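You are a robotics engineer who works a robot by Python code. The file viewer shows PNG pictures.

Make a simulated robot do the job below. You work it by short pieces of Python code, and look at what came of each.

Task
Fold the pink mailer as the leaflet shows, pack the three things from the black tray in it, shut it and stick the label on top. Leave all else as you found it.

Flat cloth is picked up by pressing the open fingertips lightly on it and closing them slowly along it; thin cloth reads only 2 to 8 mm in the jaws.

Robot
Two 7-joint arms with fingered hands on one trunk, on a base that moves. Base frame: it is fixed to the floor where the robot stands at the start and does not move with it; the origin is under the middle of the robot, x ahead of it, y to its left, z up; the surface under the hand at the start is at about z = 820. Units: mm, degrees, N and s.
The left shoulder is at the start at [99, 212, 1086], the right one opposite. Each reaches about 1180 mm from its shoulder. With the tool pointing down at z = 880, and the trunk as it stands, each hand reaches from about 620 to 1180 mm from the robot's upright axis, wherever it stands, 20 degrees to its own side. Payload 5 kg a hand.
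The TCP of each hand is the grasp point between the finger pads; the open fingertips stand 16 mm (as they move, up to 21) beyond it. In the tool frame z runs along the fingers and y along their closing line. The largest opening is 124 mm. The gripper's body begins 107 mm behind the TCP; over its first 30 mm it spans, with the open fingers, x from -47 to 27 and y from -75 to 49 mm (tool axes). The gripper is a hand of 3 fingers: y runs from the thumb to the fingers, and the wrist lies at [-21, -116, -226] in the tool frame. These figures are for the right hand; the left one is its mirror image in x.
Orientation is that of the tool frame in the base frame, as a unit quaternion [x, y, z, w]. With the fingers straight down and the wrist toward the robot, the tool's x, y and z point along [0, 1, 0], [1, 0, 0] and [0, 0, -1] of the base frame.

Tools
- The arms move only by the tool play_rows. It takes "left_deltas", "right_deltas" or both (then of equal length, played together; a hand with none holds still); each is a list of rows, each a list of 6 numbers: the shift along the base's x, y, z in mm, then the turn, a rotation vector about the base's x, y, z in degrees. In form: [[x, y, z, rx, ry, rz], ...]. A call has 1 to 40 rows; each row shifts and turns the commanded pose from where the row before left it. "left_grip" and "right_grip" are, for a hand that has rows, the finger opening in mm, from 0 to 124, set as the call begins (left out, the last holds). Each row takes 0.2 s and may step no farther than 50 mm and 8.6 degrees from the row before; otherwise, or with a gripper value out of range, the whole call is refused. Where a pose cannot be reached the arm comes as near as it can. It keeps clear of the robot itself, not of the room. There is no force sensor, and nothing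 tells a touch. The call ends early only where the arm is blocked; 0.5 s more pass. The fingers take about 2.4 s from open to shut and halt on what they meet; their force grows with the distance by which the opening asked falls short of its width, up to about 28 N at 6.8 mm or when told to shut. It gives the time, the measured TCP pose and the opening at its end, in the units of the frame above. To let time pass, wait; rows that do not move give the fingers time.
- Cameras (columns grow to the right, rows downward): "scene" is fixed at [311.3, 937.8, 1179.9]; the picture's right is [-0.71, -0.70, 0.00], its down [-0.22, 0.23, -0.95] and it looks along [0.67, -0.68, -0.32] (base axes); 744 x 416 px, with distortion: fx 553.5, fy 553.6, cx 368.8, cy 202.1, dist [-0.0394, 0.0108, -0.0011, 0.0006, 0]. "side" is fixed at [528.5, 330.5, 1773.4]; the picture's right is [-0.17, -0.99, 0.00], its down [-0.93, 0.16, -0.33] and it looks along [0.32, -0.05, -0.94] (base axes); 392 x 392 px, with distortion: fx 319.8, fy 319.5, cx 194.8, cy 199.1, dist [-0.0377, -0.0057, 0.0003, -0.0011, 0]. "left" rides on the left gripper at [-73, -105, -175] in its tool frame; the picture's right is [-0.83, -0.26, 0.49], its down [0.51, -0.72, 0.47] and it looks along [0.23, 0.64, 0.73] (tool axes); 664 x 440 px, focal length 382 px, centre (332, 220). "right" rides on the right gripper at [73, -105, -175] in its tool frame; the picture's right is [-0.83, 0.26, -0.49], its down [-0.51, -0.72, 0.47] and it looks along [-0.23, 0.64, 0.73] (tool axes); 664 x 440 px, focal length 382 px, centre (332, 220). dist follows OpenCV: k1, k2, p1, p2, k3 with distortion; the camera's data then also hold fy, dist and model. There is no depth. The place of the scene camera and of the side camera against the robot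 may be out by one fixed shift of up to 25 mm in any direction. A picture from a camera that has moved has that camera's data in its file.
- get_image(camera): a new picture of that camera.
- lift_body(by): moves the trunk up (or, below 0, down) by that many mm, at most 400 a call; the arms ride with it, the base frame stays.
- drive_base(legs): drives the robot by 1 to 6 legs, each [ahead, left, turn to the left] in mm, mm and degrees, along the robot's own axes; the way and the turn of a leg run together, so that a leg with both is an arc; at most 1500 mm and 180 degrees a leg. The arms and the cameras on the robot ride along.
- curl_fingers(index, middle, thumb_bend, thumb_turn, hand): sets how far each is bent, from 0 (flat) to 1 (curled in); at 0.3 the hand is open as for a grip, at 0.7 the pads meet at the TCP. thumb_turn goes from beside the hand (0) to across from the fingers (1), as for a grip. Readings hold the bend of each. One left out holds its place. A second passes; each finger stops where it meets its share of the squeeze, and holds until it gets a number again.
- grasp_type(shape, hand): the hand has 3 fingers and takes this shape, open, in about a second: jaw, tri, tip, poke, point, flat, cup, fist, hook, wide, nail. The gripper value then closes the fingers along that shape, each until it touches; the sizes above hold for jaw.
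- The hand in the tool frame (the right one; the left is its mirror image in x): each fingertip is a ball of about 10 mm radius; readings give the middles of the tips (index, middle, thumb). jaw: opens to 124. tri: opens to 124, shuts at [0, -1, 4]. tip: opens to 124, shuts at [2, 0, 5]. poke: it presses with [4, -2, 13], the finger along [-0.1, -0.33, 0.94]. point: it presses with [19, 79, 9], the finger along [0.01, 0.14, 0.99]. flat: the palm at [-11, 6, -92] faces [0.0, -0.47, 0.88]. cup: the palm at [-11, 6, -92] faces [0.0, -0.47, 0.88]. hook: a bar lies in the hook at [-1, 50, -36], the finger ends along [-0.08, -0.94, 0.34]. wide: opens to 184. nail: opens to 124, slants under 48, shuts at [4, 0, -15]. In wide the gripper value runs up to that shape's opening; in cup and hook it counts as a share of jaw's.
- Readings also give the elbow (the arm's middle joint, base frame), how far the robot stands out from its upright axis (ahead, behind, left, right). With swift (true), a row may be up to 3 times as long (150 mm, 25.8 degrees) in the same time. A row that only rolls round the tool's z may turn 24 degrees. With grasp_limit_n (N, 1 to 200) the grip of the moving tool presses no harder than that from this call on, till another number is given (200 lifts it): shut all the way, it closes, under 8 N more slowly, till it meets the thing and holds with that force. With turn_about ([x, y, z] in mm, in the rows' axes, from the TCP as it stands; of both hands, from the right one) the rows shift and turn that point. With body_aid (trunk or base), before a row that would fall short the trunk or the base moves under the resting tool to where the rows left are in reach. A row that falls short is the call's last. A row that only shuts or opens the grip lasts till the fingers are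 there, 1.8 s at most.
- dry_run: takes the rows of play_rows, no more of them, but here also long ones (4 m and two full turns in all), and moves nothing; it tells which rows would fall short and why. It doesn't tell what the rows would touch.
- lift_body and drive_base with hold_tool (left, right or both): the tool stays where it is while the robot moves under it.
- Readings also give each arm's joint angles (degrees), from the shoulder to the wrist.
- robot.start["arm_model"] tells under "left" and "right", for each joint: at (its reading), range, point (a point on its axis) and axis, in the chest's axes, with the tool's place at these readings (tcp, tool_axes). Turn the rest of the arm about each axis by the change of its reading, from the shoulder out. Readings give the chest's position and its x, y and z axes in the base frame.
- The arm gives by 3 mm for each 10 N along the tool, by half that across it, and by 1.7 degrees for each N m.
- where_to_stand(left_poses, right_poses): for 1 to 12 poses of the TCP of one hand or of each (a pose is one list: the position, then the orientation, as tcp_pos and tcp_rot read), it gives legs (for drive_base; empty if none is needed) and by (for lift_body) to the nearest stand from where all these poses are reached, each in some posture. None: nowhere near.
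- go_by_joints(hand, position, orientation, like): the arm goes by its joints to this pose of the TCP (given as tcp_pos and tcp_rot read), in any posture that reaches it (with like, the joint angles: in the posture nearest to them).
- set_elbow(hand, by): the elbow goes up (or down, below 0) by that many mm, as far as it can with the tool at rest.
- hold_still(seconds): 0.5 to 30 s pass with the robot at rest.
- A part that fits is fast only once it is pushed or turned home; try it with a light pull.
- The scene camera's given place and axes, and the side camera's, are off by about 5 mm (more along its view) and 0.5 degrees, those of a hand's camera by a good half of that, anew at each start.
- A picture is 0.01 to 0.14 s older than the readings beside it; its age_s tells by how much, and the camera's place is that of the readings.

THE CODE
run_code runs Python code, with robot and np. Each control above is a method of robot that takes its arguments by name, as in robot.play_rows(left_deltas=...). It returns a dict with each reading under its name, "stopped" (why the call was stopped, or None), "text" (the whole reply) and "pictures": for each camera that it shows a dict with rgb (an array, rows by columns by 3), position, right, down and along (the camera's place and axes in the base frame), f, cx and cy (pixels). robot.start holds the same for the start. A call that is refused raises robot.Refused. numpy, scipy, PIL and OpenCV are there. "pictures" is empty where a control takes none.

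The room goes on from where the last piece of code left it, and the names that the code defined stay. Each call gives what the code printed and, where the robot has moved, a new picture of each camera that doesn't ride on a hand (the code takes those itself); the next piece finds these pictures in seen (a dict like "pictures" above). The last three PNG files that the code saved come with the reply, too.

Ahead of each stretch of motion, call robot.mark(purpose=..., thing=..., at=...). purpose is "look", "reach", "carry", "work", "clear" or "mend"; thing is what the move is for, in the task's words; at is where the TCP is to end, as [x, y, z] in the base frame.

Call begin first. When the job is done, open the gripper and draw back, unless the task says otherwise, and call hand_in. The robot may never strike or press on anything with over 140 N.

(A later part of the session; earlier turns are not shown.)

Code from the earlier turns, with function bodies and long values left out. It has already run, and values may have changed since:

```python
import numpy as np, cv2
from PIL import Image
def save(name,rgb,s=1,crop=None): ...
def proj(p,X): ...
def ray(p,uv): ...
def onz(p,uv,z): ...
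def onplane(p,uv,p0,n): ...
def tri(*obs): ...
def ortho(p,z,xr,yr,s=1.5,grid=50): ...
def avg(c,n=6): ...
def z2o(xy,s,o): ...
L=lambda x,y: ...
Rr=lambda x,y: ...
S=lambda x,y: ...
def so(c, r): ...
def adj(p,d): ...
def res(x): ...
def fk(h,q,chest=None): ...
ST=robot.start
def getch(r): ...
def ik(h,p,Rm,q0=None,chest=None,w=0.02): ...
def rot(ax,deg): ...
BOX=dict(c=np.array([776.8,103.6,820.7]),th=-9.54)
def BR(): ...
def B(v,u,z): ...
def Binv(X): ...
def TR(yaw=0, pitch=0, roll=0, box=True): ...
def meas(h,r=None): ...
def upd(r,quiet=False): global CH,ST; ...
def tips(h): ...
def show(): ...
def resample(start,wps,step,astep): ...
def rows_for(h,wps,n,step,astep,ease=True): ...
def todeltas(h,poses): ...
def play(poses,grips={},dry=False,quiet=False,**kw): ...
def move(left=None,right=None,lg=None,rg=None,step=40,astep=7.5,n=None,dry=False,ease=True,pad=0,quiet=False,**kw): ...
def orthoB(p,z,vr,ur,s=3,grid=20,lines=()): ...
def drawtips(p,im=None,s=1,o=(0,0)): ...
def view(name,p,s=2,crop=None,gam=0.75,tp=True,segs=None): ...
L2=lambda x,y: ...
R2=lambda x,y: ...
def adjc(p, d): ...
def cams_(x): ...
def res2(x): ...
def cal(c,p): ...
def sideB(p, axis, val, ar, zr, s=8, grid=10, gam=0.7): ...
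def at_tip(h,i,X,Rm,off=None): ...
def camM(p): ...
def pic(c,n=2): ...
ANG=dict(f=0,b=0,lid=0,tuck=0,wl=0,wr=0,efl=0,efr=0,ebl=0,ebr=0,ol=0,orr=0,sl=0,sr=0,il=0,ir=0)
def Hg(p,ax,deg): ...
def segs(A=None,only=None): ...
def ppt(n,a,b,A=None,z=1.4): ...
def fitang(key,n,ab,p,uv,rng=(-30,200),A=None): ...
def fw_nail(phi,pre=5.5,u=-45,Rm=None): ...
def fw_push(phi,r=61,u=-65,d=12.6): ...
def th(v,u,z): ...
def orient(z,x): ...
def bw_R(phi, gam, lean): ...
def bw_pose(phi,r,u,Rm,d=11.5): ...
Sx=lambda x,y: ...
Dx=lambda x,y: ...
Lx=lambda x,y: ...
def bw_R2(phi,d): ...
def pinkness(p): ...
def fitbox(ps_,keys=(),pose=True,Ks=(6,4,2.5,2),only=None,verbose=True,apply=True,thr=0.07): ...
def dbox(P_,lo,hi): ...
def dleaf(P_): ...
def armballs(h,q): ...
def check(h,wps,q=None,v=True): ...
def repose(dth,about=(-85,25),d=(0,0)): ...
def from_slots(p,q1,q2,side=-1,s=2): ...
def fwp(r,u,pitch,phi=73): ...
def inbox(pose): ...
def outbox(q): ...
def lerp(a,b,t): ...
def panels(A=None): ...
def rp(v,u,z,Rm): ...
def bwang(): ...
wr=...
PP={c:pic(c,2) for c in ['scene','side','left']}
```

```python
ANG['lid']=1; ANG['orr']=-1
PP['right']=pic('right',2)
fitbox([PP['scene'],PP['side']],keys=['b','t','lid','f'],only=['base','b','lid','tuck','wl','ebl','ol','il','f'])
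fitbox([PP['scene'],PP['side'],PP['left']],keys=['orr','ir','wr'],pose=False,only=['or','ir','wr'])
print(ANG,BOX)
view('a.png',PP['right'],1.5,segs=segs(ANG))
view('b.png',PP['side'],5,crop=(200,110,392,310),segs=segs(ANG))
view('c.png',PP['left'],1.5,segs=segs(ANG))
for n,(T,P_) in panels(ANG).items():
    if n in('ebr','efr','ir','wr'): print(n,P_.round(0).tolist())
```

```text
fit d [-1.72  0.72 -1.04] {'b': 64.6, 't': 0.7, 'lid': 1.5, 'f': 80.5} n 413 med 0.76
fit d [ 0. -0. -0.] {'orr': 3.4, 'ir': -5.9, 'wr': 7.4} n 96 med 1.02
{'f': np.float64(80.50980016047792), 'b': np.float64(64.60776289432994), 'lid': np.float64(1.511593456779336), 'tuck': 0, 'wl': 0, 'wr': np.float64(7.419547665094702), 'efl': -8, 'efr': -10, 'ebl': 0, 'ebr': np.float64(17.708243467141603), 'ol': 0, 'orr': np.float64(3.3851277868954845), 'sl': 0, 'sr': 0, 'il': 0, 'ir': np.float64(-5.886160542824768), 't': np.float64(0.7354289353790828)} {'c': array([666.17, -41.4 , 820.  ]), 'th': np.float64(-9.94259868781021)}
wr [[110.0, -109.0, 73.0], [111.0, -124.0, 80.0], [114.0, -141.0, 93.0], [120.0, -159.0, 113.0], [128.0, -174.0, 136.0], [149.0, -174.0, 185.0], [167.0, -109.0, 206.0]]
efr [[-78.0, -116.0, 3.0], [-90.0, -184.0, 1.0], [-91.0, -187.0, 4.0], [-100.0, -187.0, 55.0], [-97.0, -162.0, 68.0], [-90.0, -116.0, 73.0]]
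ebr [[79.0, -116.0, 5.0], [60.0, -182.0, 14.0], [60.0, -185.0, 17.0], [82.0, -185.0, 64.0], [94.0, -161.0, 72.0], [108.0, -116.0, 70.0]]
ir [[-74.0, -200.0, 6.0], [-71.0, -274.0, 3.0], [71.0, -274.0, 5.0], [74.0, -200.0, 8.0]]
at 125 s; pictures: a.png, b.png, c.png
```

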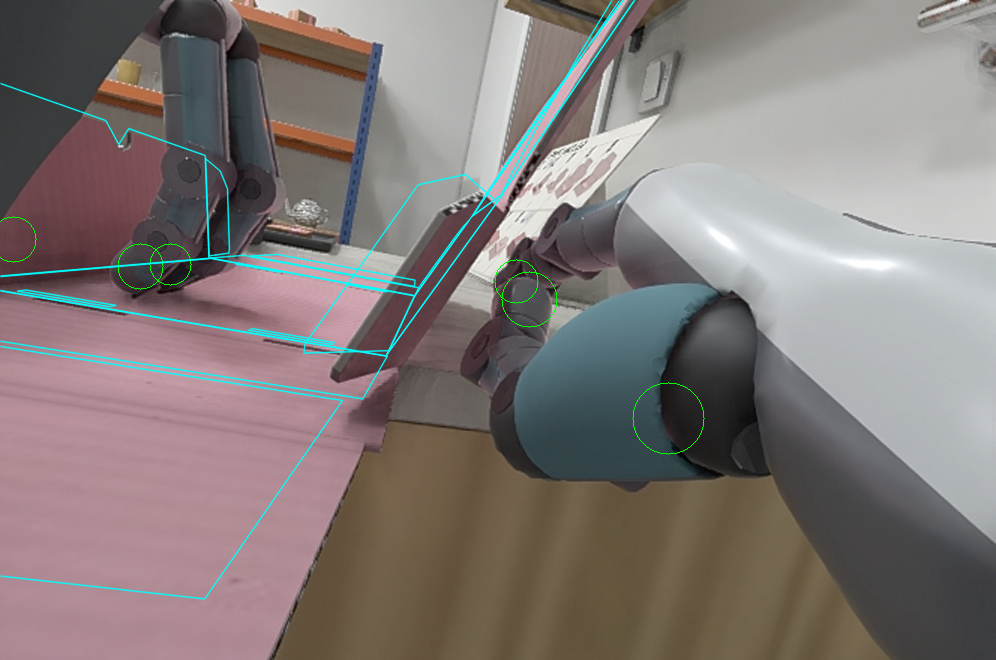

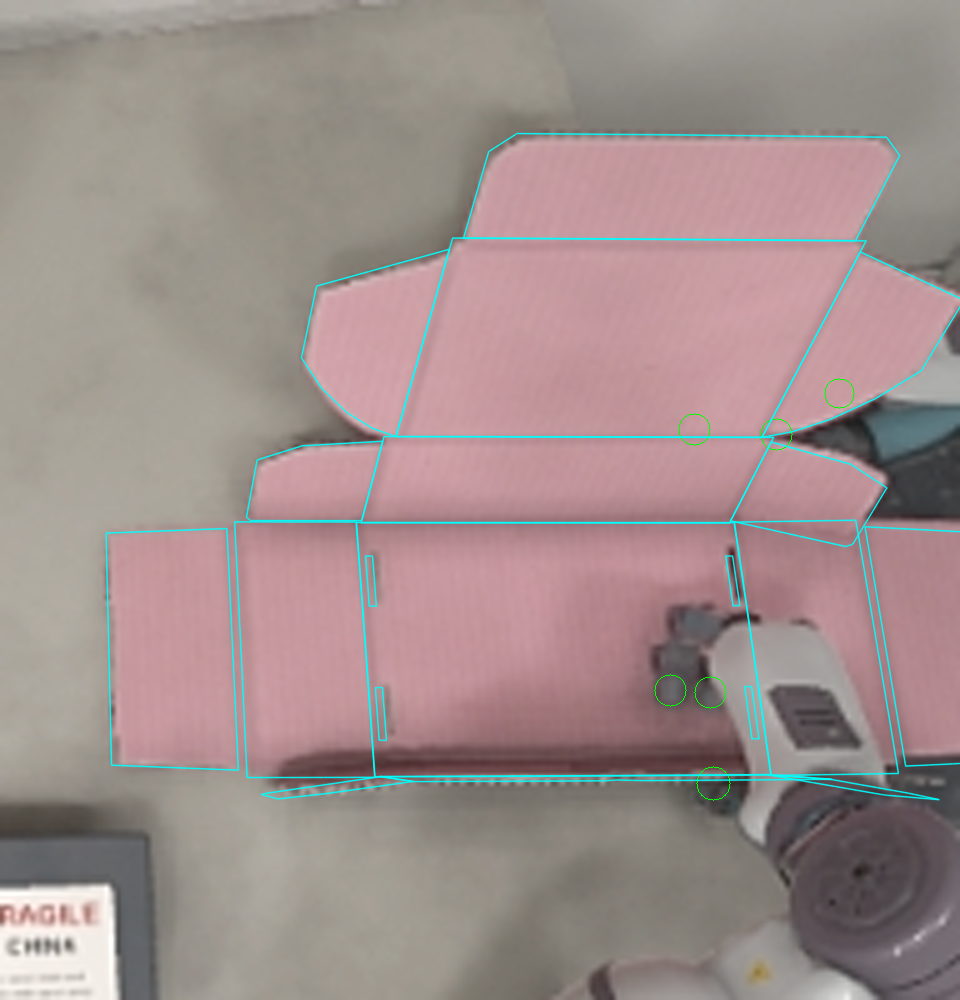

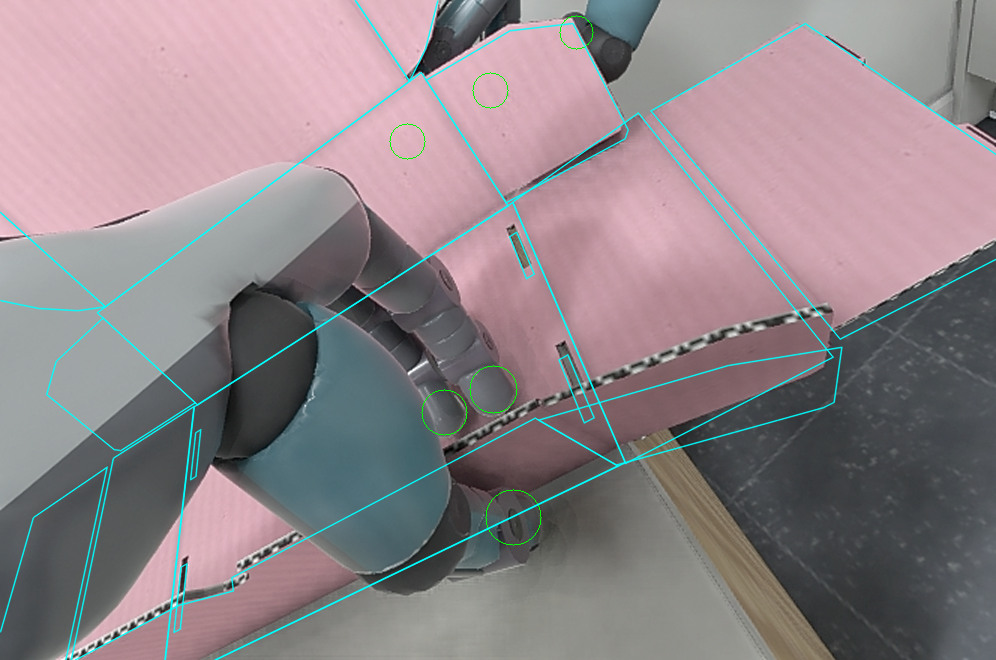

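```python
a=orthoB(PP['left'],1.4,(-100,110),(-220,0),s=4); b=orthoB(PP['side'],1.4,(-100,110),(-220,0),s=4)
Image.fromarray(np.hstack([a,b])).save('a.png')
def earpt(sv,su,e,s,r,phi,d=11.5):
    p=np.radians(phi); e=np.radians(e); rh=np.array([sv*np.cos(p),0,np.sin(p)]); n=np.array([-sv*np.sin(p),0,np.cos(p)]); o=np.array([0,su,0.])
    return np.array([sv*78,su*116,1.4])+r*rh+s*(np.cos(e)*o+np.sin(e)*n)+d*(np.sin(e)*o-np.cos(e)*n)
for e,ph in [(0,62),(30,78),(60,78),(90,68),(120,60),(140,55)]: print(e,earpt(1,-1,e,52,32,ph).round(0))
print(ST['right_fingertips'])
```

```text
0 [ 103. -168.   24.]
30 [  69. -167.   36.]
60 [  46. -152.   41.]
90 [  42. -128.   51.]
120 [  50. -100.   55.]
140 [ 62. -84.  52.]
[[18.0, 77.8, 0.5], [-13.9, -9.5, -69.3], [22.1, 37.5, -33.4]]
at 125 s; pictures: a.png
```

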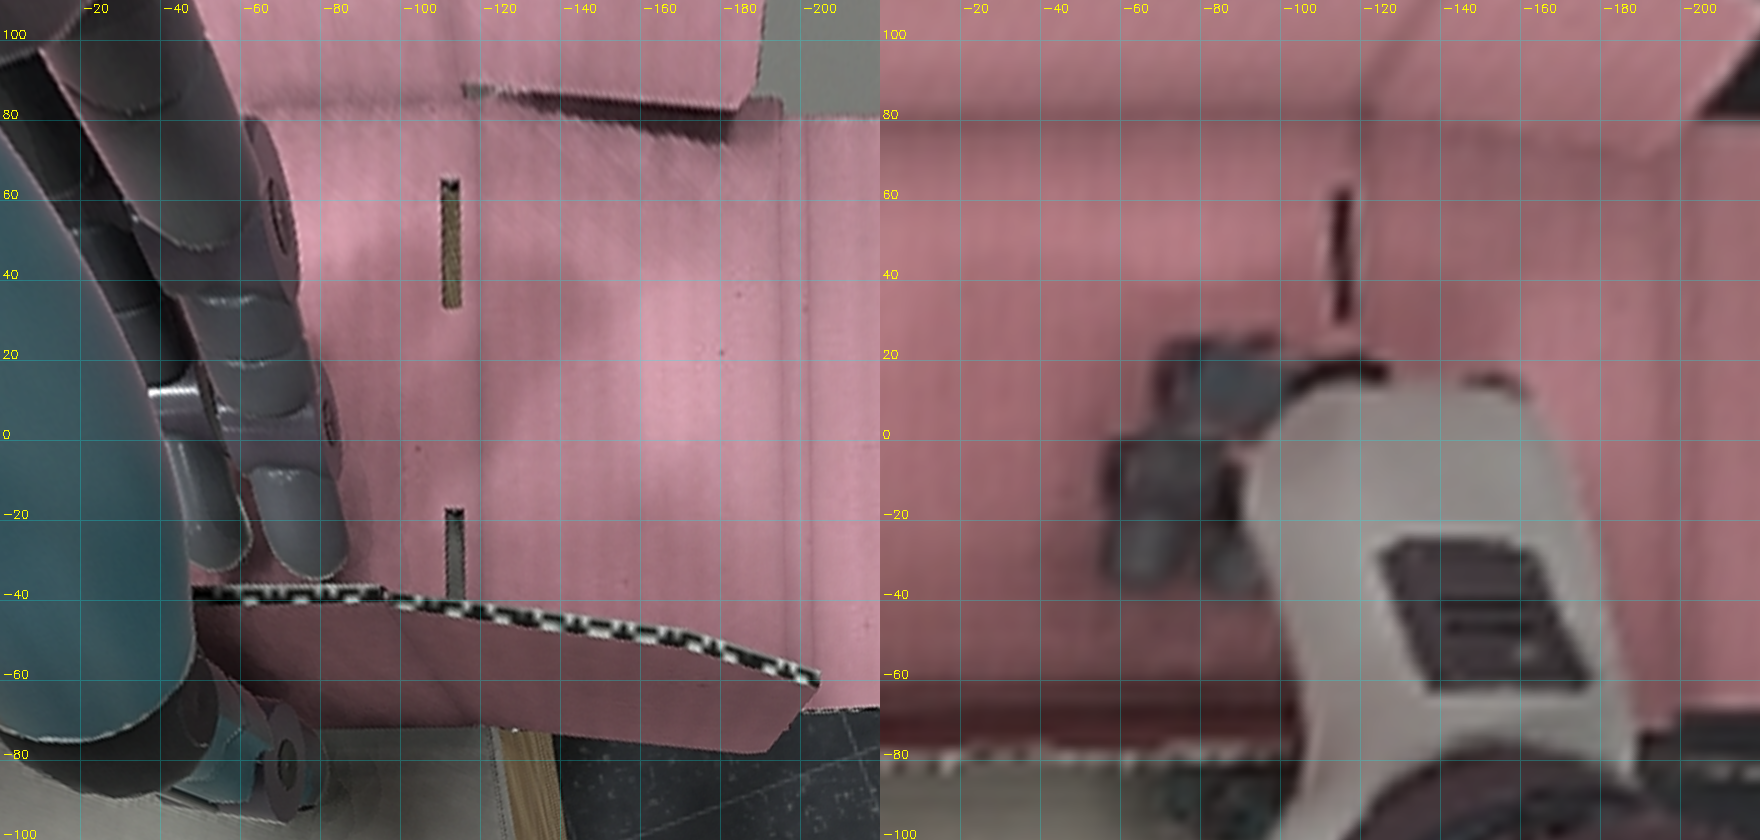

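```python
repose(1.4,about=(0,119),d=(0.8,0)); ANG['ebr']=12; ANG['f']=75; ANG['t']=0; ANG['orr']=0; ANG['ir']=-2
print(BOX); show()
wl=[(B(-70,-72,35),TR(0,2)),(B(-84,-70,75),TR(0,4)),(B(-80,-58,108),TR(-3,4)),(B(-45,-25,114),TR(-10,2)),(B(-10,0,100),TR(-18,0)),(B(-4,5,55),TR(-20,0)),(B(-4,5,24),TR(-20,0)),(B(-4,5,14),TR(-20,0))]
wr=[rp(121,-125,34,bw_R(74,50,3)),rp(110,-166,30,bw_R(76,54,2))]
check('left',wl); check('right',wr)
print(move(left=wl,right=wr,lg=55,dry=True,n=14)['stopped'])
```

```text
{'c': array([669.84, -41.99, 820.  ]), 'th': np.float64(-8.54259868781021)}
t 125.4
left box [-59.8 -74.7  18.8] err [-0.5 -0.8  3.8] [-0.3 -0.5 -0.4] w 33.6 tips [[-36.8, -82.4, 14.5], [-34.6, -58.5, 14.6], [-89.8, -75.3, 14.6]] elb [262.8, 266.7, 880.0] q [44.0, 10.0, -49.0, 112.0, -0.0, -92.0, 43.0]
right box [ 120.6 -143.4  -17.6] err [ 1.6 -1.1  0. ] [ 0.  -0.1 -0. ] w 0.0 tips [[120.7, -88.0, 39.9], [151.1, -197.8, 17.0], [117.6, -140.7, 37.1]] elb [372.2, -379.8, 992.0] q [61.0, 22.0, -18.0, 38.0, 110.0, -92.0, -82.0]
[-70. -72.  35.] [ 44.  11. -49. 116.  -1. -93.  43.] err 0.0 elb [262. 275. 882.] {}
[-84. -70.  75.] [ 44.  11. -49. 121.  -2. -97.  43.] err 0.0 elb [268. 275. 884.] {}
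[-80. -58. 108.] [ 47.  12. -47. 123.   3. -99.  40.] err 0.0 elb [285. 282. 895.] {}
[-45. -25. 114.] [ 50.  15. -42. 119.  13. -95.  32.] err 0.0 elb [306. 308. 913.] {}
[-10.  -0. 100.] [ 52.  17. -40. 113.  23. -89.  23.] err 0.0 elb [320. 328. 928.] {}
[-4.  5. 55.] [ 50.  18. -41. 110.  23. -83.  20.] err 0.0 elb [304. 338. 920.] {}
[-4.  5. 24.] [ 48.  18. -41. 108.  22. -80.  19.] err 0.0 elb [291. 339. 913.] {'label': (39, 2)}
[-4.  5. 14.] [ 48.  18. -41. 107.  22. -79.  19.] err 0.0 elb [287. 340. 910.] {'label': (36, 2)}
[ 123. -185.  -21.] [ 62.  25. -19.  39. 109. -93. -84.] err 0.0 elb [ 368. -402. 1001.] {}
[ 115. -230.  -20.] [ 60.  29. -19.  44. 107. -93. -84.] err 0.0 elb [ 347. -431. 1001.] {}
every row is in reach
left fingertips at the last pose, as now bent (base frame): [[683.0, -54.0, 830.0], [697.0, -35.0, 830.0], [640.0, -22.0, 830.0]]
right fingertips at the last pose, as now bent (base frame): [[754.0, -224.0, 849.0], [772.0, -339.0, 845.0], [743.0, -275.0, 853.0]]
None
at 125 s; pictures: scene, side
```

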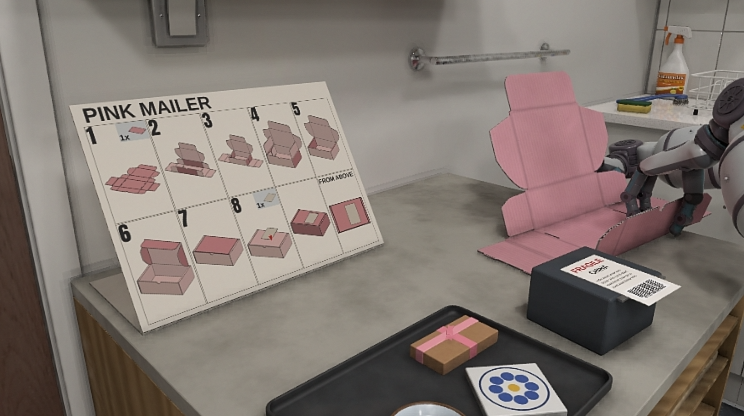

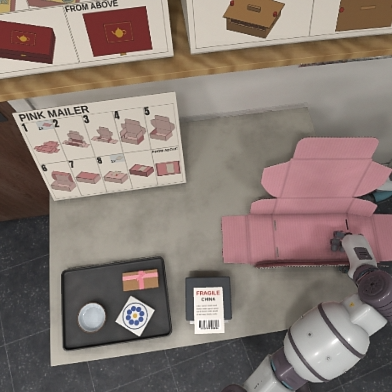

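```python
robot.mark(purpose='reach',thing='pink mailer: hold the floor, reach the rear right ear',at=wl[-1][0].tolist())
r=move(left=wl,right=wr,lg=55,n=14)
PP={c:pic(c,2) for c in ['scene','side','left','right']}
fitbox([PP['scene'],PP['side'],PP['left']],keys=['b','f','orr','ir'],only=['base','b','lid','tuck','wl','ebl','ol','il','f','or','ir'])
view('a.png',PP['right'],1.5,segs=segs(ANG))
view('b.png',PP['side'],5,crop=(200,110,392,310),segs=segs(ANG))
view('c.png',PP['left'],1.5,segs=segs(ANG))
```

```text
t 128.7
left box [-4.5  4.8 19.4] err [-0.5 -0.2  5.4] [-0.2  0.  -0. ] w 53.6 tips [[27.3, -15.4, 14.2], [36.7, 6.2, 15.2], [-41.2, 18.0, 15.0]] elb [290.0, 340.3, 910.3] q [48.0, 18.0, -42.0, 107.0, 22.0, -79.0, 20.0]
right box [ 115.6 -229.7  -20.4] err [ 0.9  0.1 -0.2] [ 0.  -0.2 -0.3] w 0.0 tips [[109.3, -166.8, 28.5], [143.1, -278.0, 24.3], [107.2, -219.4, 32.8]] elb [346.5, -433.6, 1002.4] q [60.0, 29.0, -20.0, 44.0, 108.0, -93.0, -84.0]
fit d [-0.96 -0.59 -0.86] {'b': 65.5, 'f': 73.5, 'orr': 3.4, 'ir': -7.5} n 350 med 0.68
at 129 s; pictures: scene, side, a.png, b.png, c.png
```

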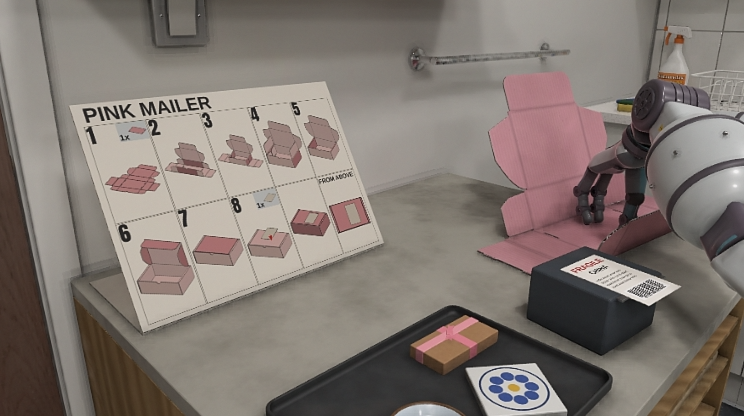

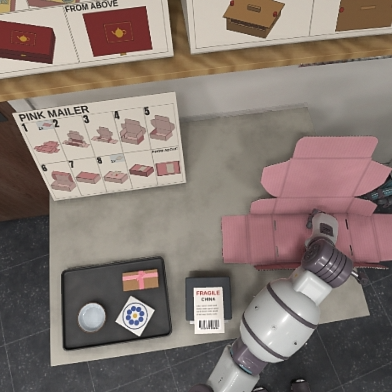

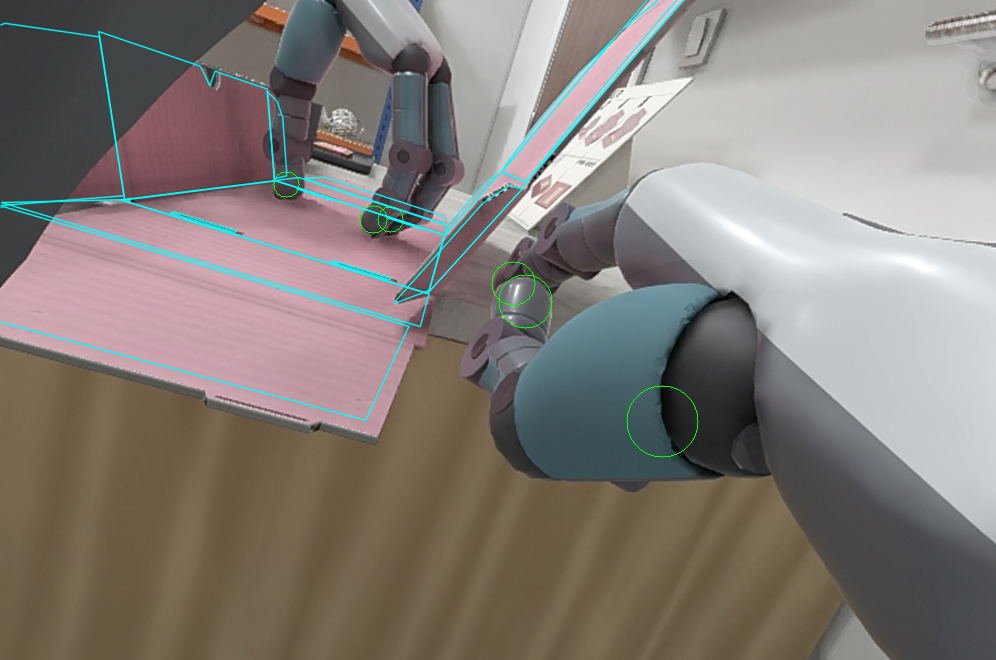

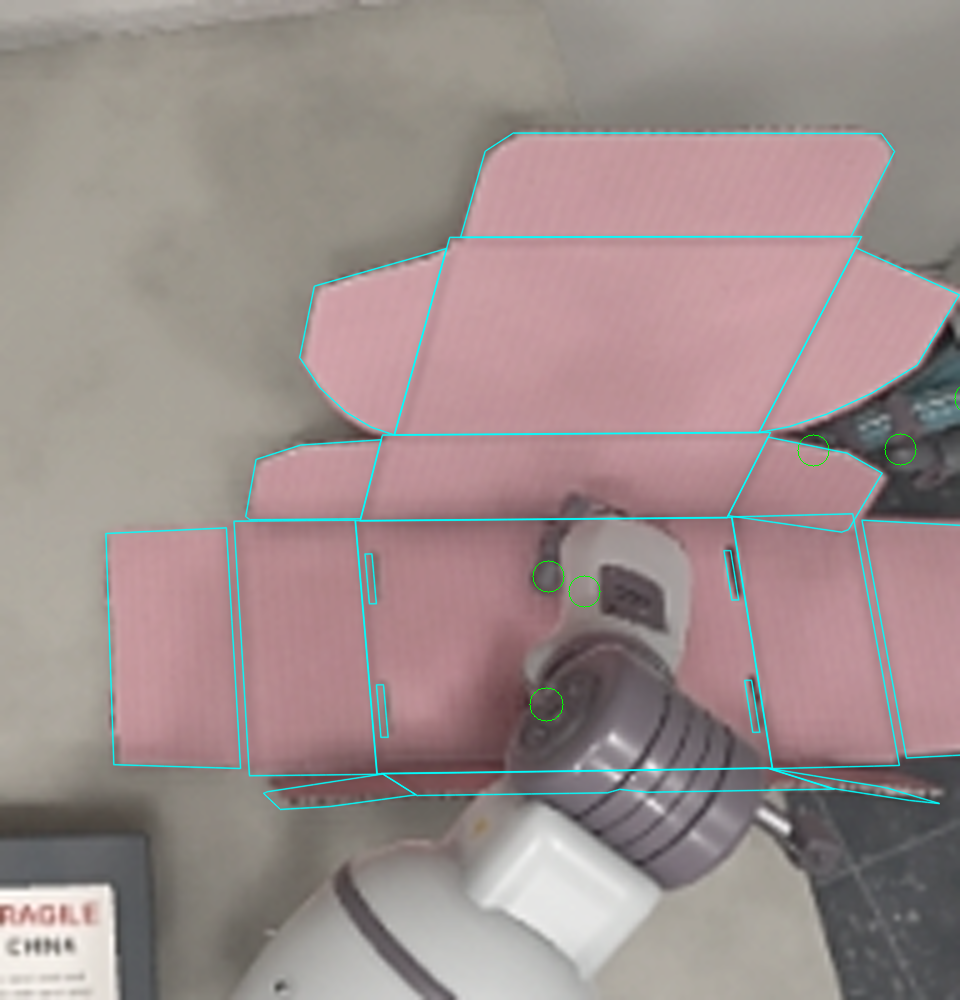

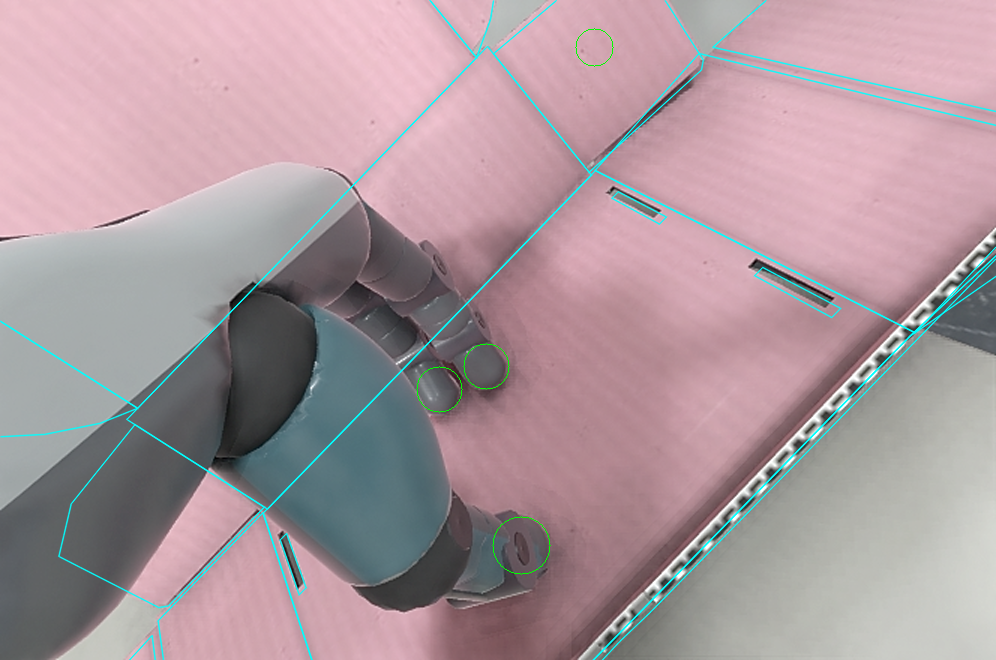

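```python
BOX['c']=BOX['c']+[1.3,0.5,0]; BOX['th']+=0.86; ANG['orr']=-1; ANG['ir']=-1; ANG['efr']=-3
wr=[rp(*X,bw_R(*o)) for X,o in [((90,-168,33),(82,55,1)),((68,-165,36),(88,56,0)),((49,-152,40),(94,57,0)),((42,-128,45),(98,58,0)),((47,-104,48),(98,58,0))]]
robot.mark(purpose='work',thing='pink mailer: fold the rear right ear',at=wr[-1][0].tolist())
r=move(right=wr,n=10)
PP={c:pic(c,2) for c in ['scene','side','left','right']}
ANG['ebr']=115
view('a.png',PP['right'],1.5,segs=segs(ANG))
view('b.png',PP['side'],5,crop=(200,110,392,310),segs=segs(ANG))
view('c.png',PP['left'],1.5,segs=segs(ANG))
```

```text
t 131.0
left box [-4.9  5.3 19.5] err [-0.6  0.3  5.5] [-0.1 -0.2  0.2] w 54.5 tips [[26.7, -15.8, 14.1], [36.3, 6.9, 15.5], [-41.6, 18.4, 14.9]] elb [289.2, 339.7, 911.1] q [48.0, 19.0, -42.0, 108.0, 22.0, -79.0, 20.0]
right box [  72.  -171.2    9.1] err [2.7 0.  0.1] [-0.  -0.2 -0.1] w 119.3 tips [[46.9, -106.0, 47.0], [78.0, -216.1, 64.2], [43.3, -157.1, 53.7]] elb [245.5, -465.3, 945.5] q [44.0, 33.0, -15.0, 79.0, 103.0, -75.0, -87.0]
at 131 s; pictures: scene, side, a.png, b.png, c.png
```

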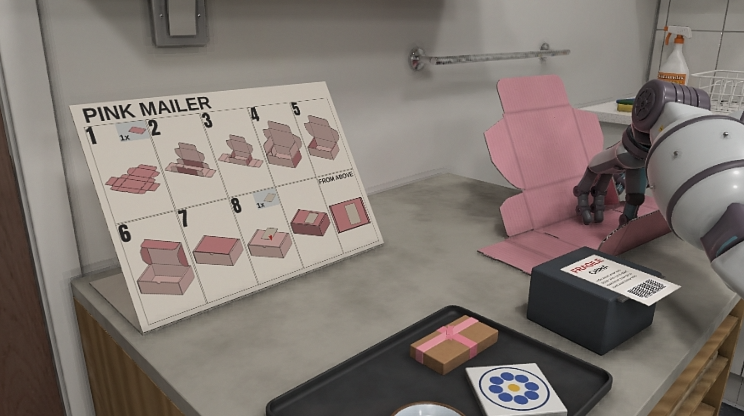

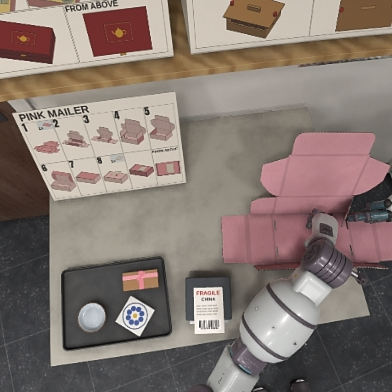

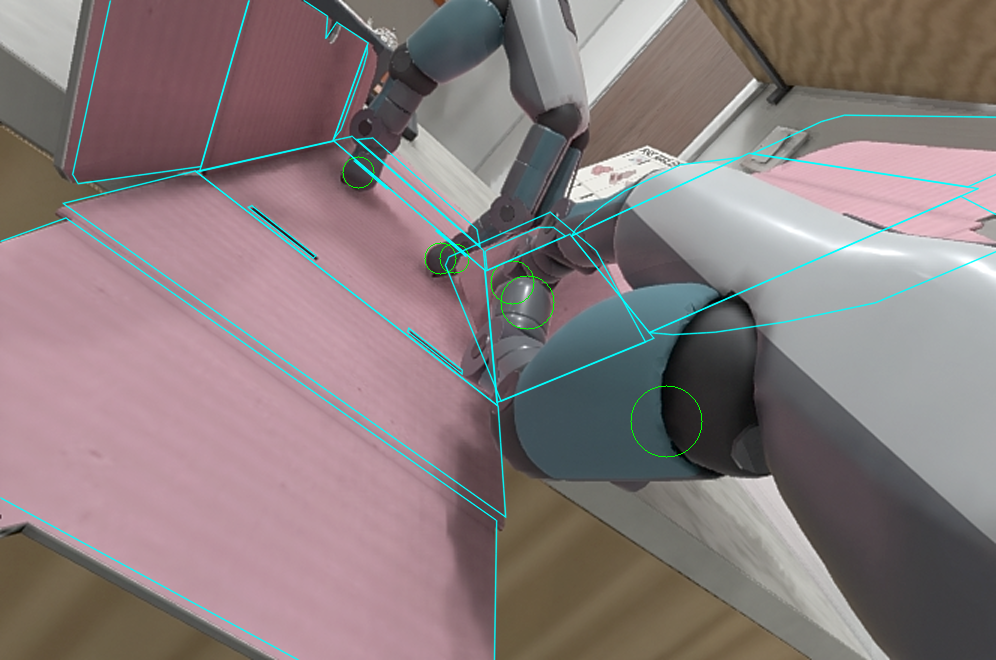

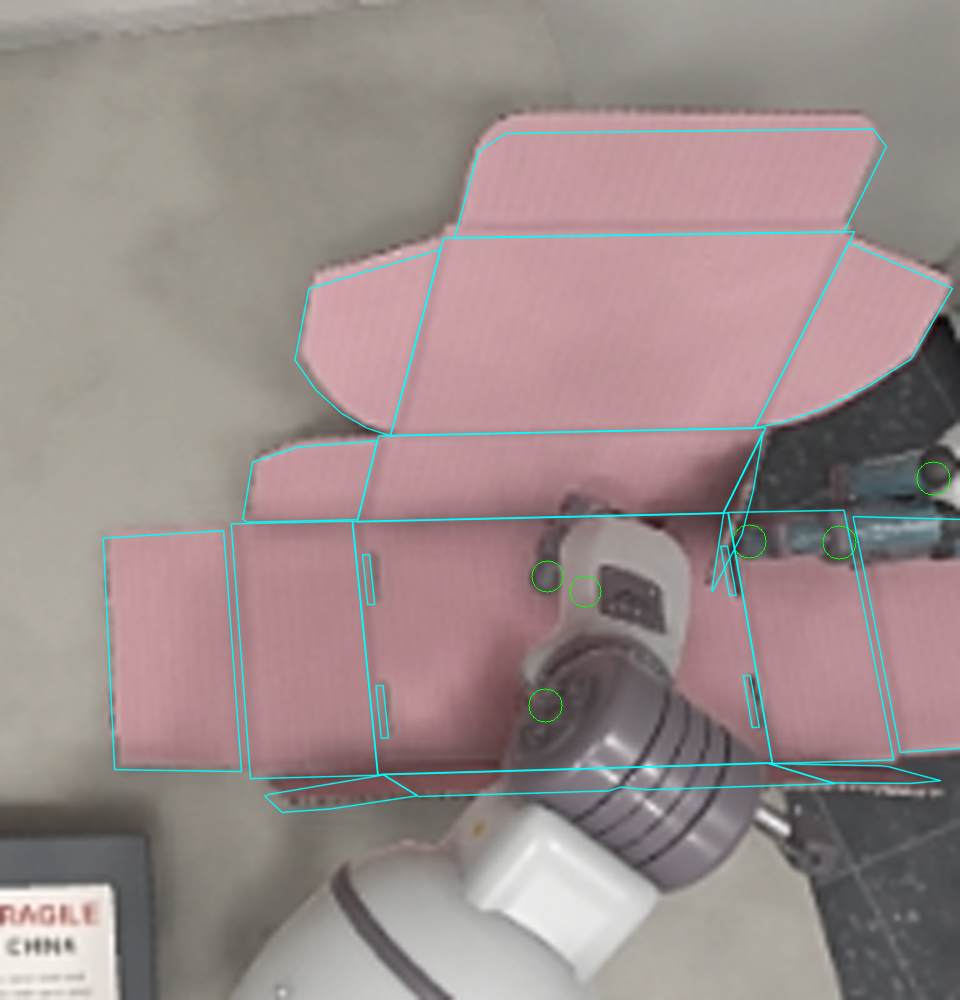

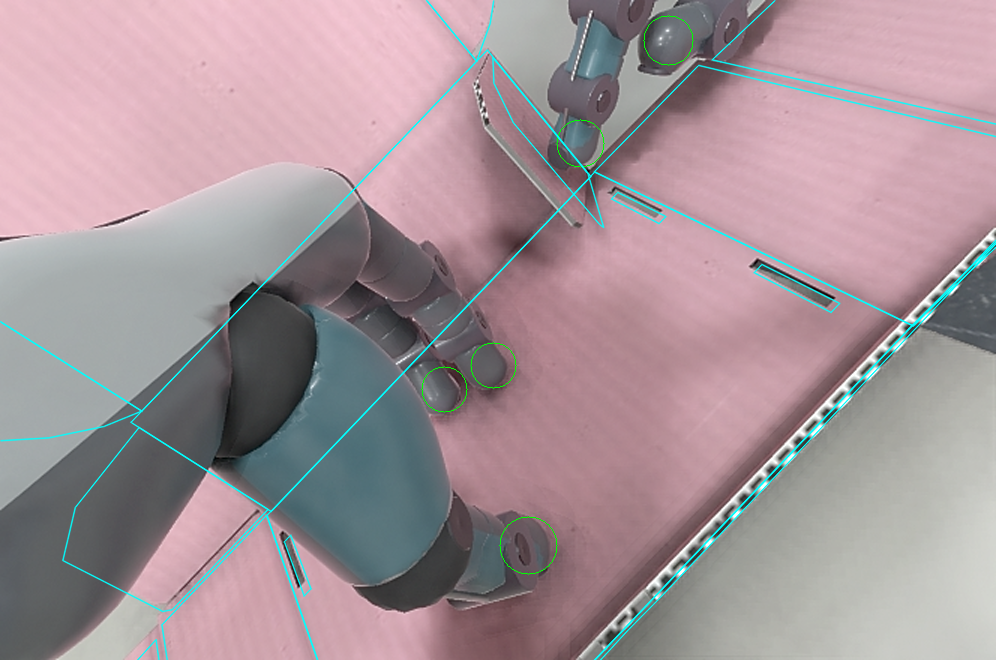

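```python
Rr=bw_R(98,58,0); Rf=bw_R(100,56,0)
w1=[rp(54,-92,49,Rr),rp(62,-84,48,Rr)]
w2=[rp(50,-110,52,Rr),rp(35,-165,56,Rr),rp(-5,-205,56,Rr),rp(-70,-214,50,Rf),rp(-108,-206,42,Rf),rp(-113,-185,36,Rf),rp(-110,-168,34,Rf)]
w3=[rp(*X,Rf) for X in [(-88,-168,34),(-66,-165,36),(-46,-153,38),(-38,-130,42),(-42,-106,45),(-50,-92,46),(-58,-84,46)]]
check('right',w1+w2+w3)
r=move(right=w1,n=3,pad=1)
p=pic('left',2); ANG['ebr']=135; ANG['b']=60
view('a.png',p,1.5,segs=segs(ANG))
print(move(right=w2+w3,dry=True,n=24)['stopped'])
```

```text
[  76. -159.   10.] [ 45.  32. -16.  78. 103. -75. -86.] err 0.0 elb [ 251. -459.  948.] {}
[  84. -151.    9.] [ 46.  32. -17.  77. 102. -75. -87.] err 0.0 elb [ 260. -453.  949.] {}
[  72. -177.   13.] [ 44.  34. -15.  78. 104. -76. -87.] err 0.0 elb [ 244. -469.  951.] {}
[  57. -232.   17.] [ 41.  37. -12.  79. 107. -78. -89.] err 0.0 elb [ 220. -495.  959.] {}
[  17. -272.   17.] [ 35.  41.  -8.  84. 109. -79. -89.] err 0.0 elb [ 175. -521.  961.] {}
[ -46. -280.   10.] [ 24.  42.  -2.  92. 112. -77. -92.] err 0.0 elb [ 107. -531.  953.] {}
[ -84. -272.    2.] [ 18.  42.  -0.  97. 112. -75. -92.] err 0.0 elb [  71. -532.  950.] {}
[ -89. -251.   -4.] [ 18.  41.  -1.  99. 110. -73. -91.] err 0.0 elb [  70. -524.  943.] {}
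[ -86. -234.   -6.] [ 19.  40.  -3.  99. 109. -72. -90.] err 0.0 elb [  76. -518.  938.] {}
[ -64. -234.   -6.] [ 22.  40.  -4.  96. 109. -73. -91.] err 0.0 elb [  97. -514.  937.] {}
[ -42. -231.   -4.] [ 25.  39.  -5.  93. 109. -74. -91.] err 0.0 elb [ 119. -509.  936.] {}
[ -22. -219.   -2.] [ 29.  38.  -7.  91. 108. -74. -90.] err 0.0 elb [ 141. -501.  934.] {}
[ -14. -196.    2.] [ 30.  36.  -9.  91. 106. -73. -88.] err 0.0 elb [ 153. -491.  931.] {}
[ -18. -172.    5.] [ 31.  36. -10.  93. 104. -72. -87.] err 0.0 elb [ 155. -484.  926.] {}
[ -26. -158.    6.] [ 30.  35. -11.  95. 104. -71. -85.] err 0.0 elb [ 151. -481.  922.] {}
[ -34. -150.    6.] [ 29.  35. -11.  96. 103. -70. -85.] err 0.0 elb [ 146. -480.  920.] {}
t 132.2
left box [-5.3  5.1 19.3] err [-0.9  0.1  5.3] [-0.2  0.  -0. ] w 55.5 tips [[26.2, -16.1, 13.8], [35.9, 6.5, 15.1], [-41.2, 18.3, 15.6]] elb [292.0, 338.9, 911.2] q [48.0, 18.0, -42.0, 107.0, 22.0, -79.0, 20.0]
right box [  87.5 -150.9    9.4] err [3.2 0.4 0.4] [ 0.1 -0.1 -0.2] w 0.0 tips [[63.5, -83.6, 48.7], [93.5, -195.8, 64.5], [58.9, -136.8, 54.0]] elb [262.2, -448.8, 948.1] q [46.0, 31.0, -17.0, 76.0, 102.0, -75.0, -87.0]
every row is in reach
right fingertips at the last pose, as now bent (base frame): [[600.0, -118.0, 865.0], [614.0, -233.0, 880.0], [588.0, -169.0, 869.0]]
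None
at 132 s; pictures: scene, side, a.png
```

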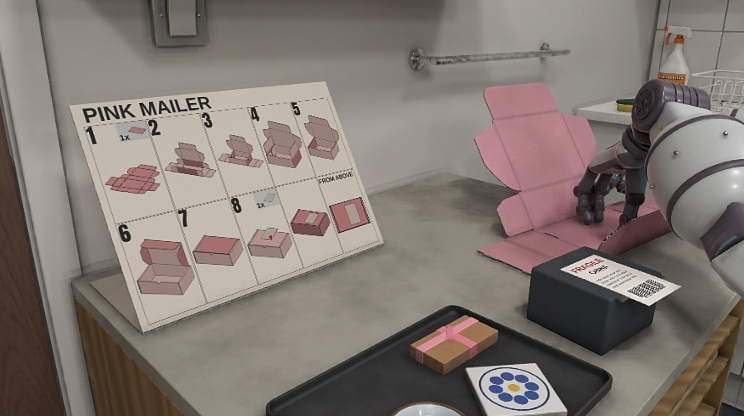

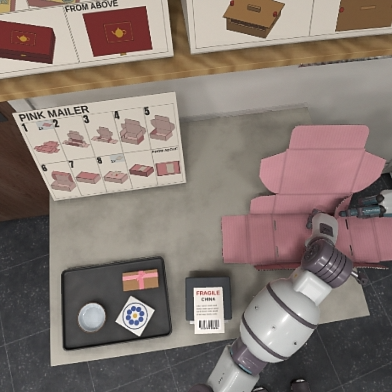

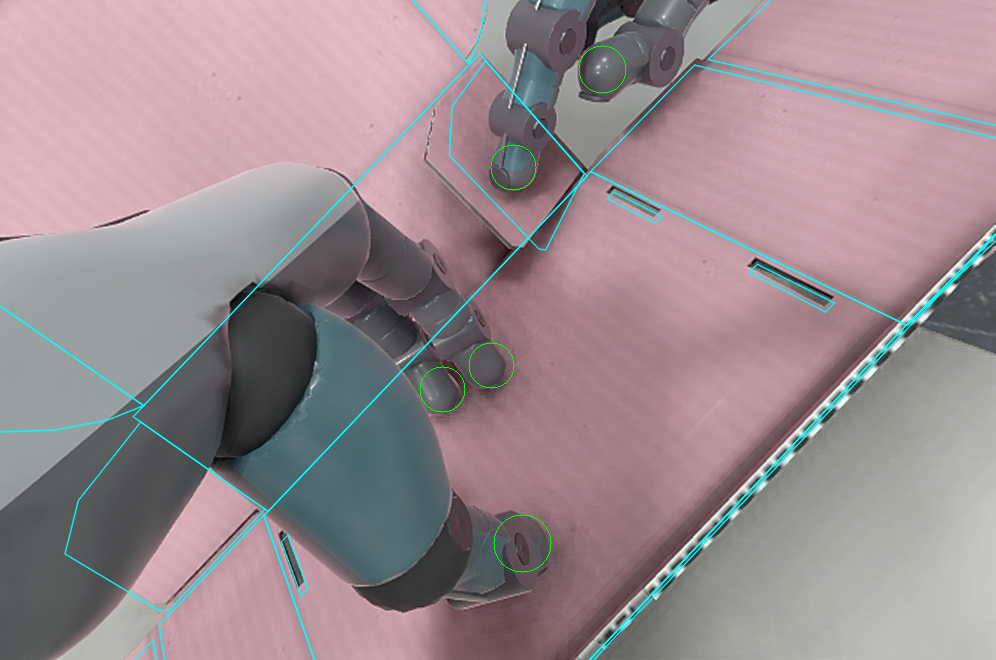

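```python
print(fitang('ebr','ebr',(80,-185),p,np.array([512,247])/1.5,A={'b':56}))
robot.mark(purpose='reach',thing='pink mailer: front right ear',at=w2[-1][0].tolist())
r=move(right=w2,n=12)
PP={c:pic(c,2) for c in ['scene','side','left','right']}
ANG['ebr']=75; ANG['b']=58
fitbox([PP['scene'],PP['side']],keys=['b'],pose=False,only=['b','lid','tuck','wl','ebl'])
view('a.png',PP['right'],1.5,segs=segs(ANG))
view('b.png',PP['side'],5,crop=(200,110,392,310),segs=segs(ANG))
view('c.png',PP['left'],1.5,segs=segs(ANG))
```

```text
(np.float64(146.5), np.float64(9.0))
t 135.1
left box [-5.2  5.  19.2] err [-0.8 -0.1  5.2] [-0.1  0.1 -0. ] w 55.8 tips [[26.9, -15.5, 14.5], [36.0, 6.3, 14.9], [-41.1, 18.2, 15.5]] elb [290.0, 340.8, 911.1] q [48.0, 18.0, -42.0, 107.0, 22.0, -79.0, 20.0]
right box [ -83.6 -233.1   -5.9] err [2.4 0.6 0.5] [-0.1  0.  -0.1] w 118.9 tips [[-110.7, -169.6, 33.2], [-79.0, -279.6, 48.0], [-113.8, -220.6, 38.1]] elb [76.9, -523.2, 945.5] q [19.0, 41.0, -4.0, 99.0, 110.0, -71.0, -91.0]
fit d [ 0.   -0.   -0.92] {'b': 54.6} n 175 med 0.54
at 135 s; pictures: scene, side, a.png, b.png, c.png
```

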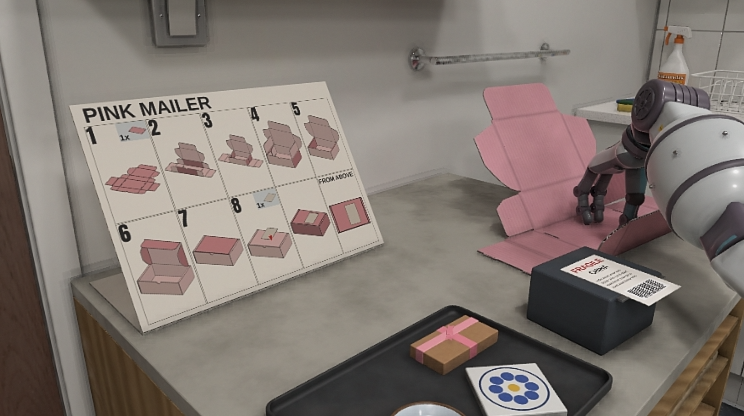

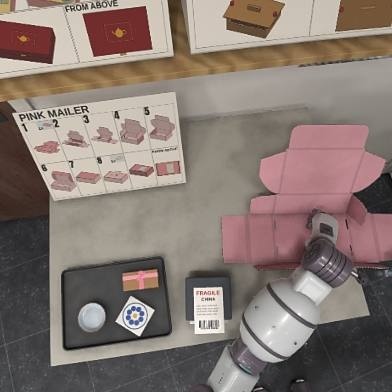

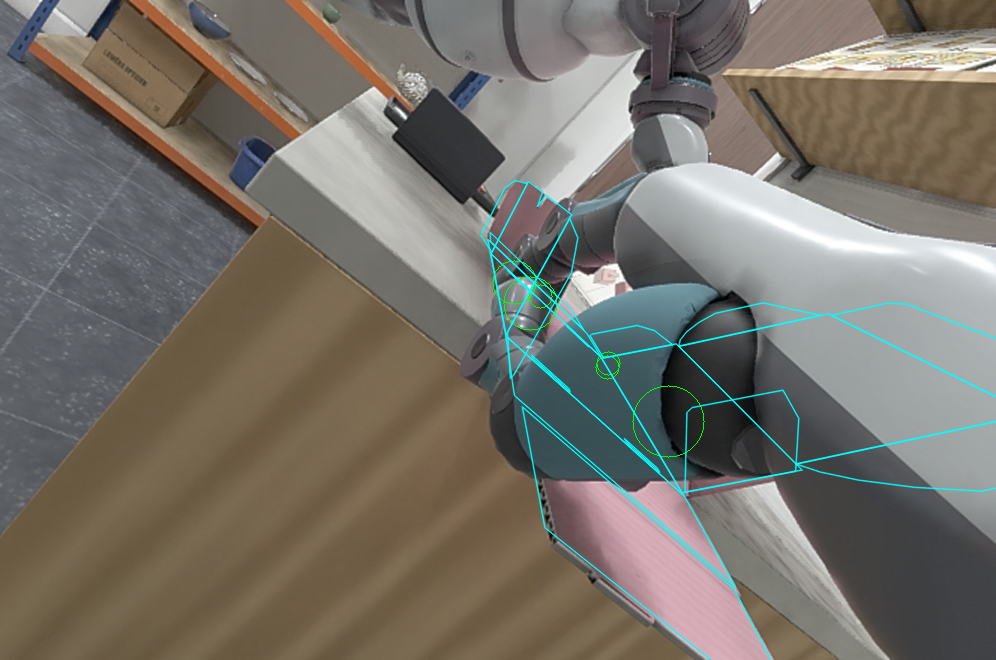

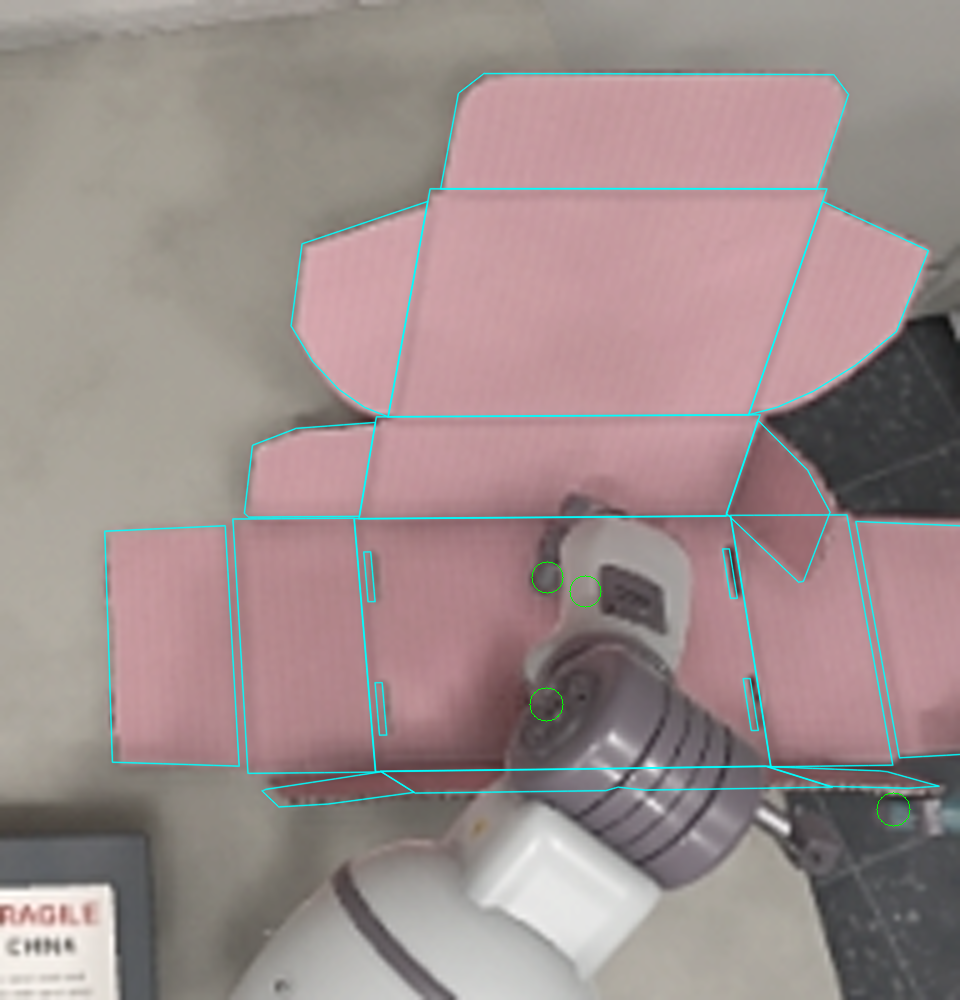

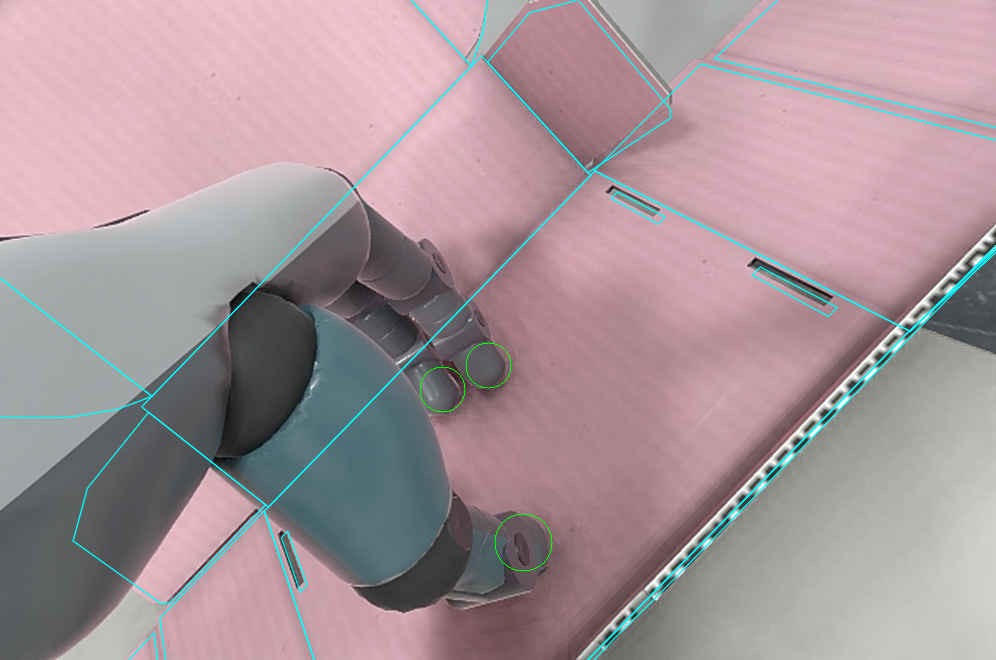

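```python
BOX['th']+=0.6; BOX['c']=BOX['c']+[1,0,0]
w3=[rp(*X,Rf) for X in [(-88,-168,34),(-66,-165,36),(-46,-153,38),(-37,-130,42),(-41,-106,45),(-49,-92,46),(-57,-84,46)]]
robot.mark(purpose='work',thing='pink mailer: fold the front right ear',at=w3[-1][0].tolist())
r=move(right=w3,n=13,pad=1)
PP={c:pic(c,2) for c in ['scene','side','left','right']}
ANG['efr']=140; ANG['f']=65
view('a.png',PP['right'],1.5,segs=segs(ANG))
view('b.png',PP['side'],5,crop=(200,110,392,310),segs=segs(ANG))
view('c.png',PP['left'],1.5,segs=segs(ANG))
```

```text
t 138.4
left box [-5.8  4.5 19.1] err [-0.5 -0.3  5.1] [-0.3 -0.  -0. ] w 55.7 tips [[26.3, -15.7, 14.5], [35.3, 6.1, 14.9], [-42.4, 17.2, 16.3]] elb [290.2, 341.6, 912.4] q [48.0, 18.0, -42.0, 107.0, 22.0, -79.0, 20.0]
right box [ -29.9 -150.1    5.5] err [ 2.7 -0.5 -0.1] [ 0.1 -0.   0.1] w 118.9 tips [[-57.6, -87.0, 44.8], [-25.0, -196.8, 59.2], [-60.2, -138.0, 49.6]] elb [150.9, -483.5, 921.0] q [29.0, 35.0, -11.0, 96.0, 104.0, -69.0, -85.0]
at 138 s; pictures: scene, side, a.png, b.png, c.png
```

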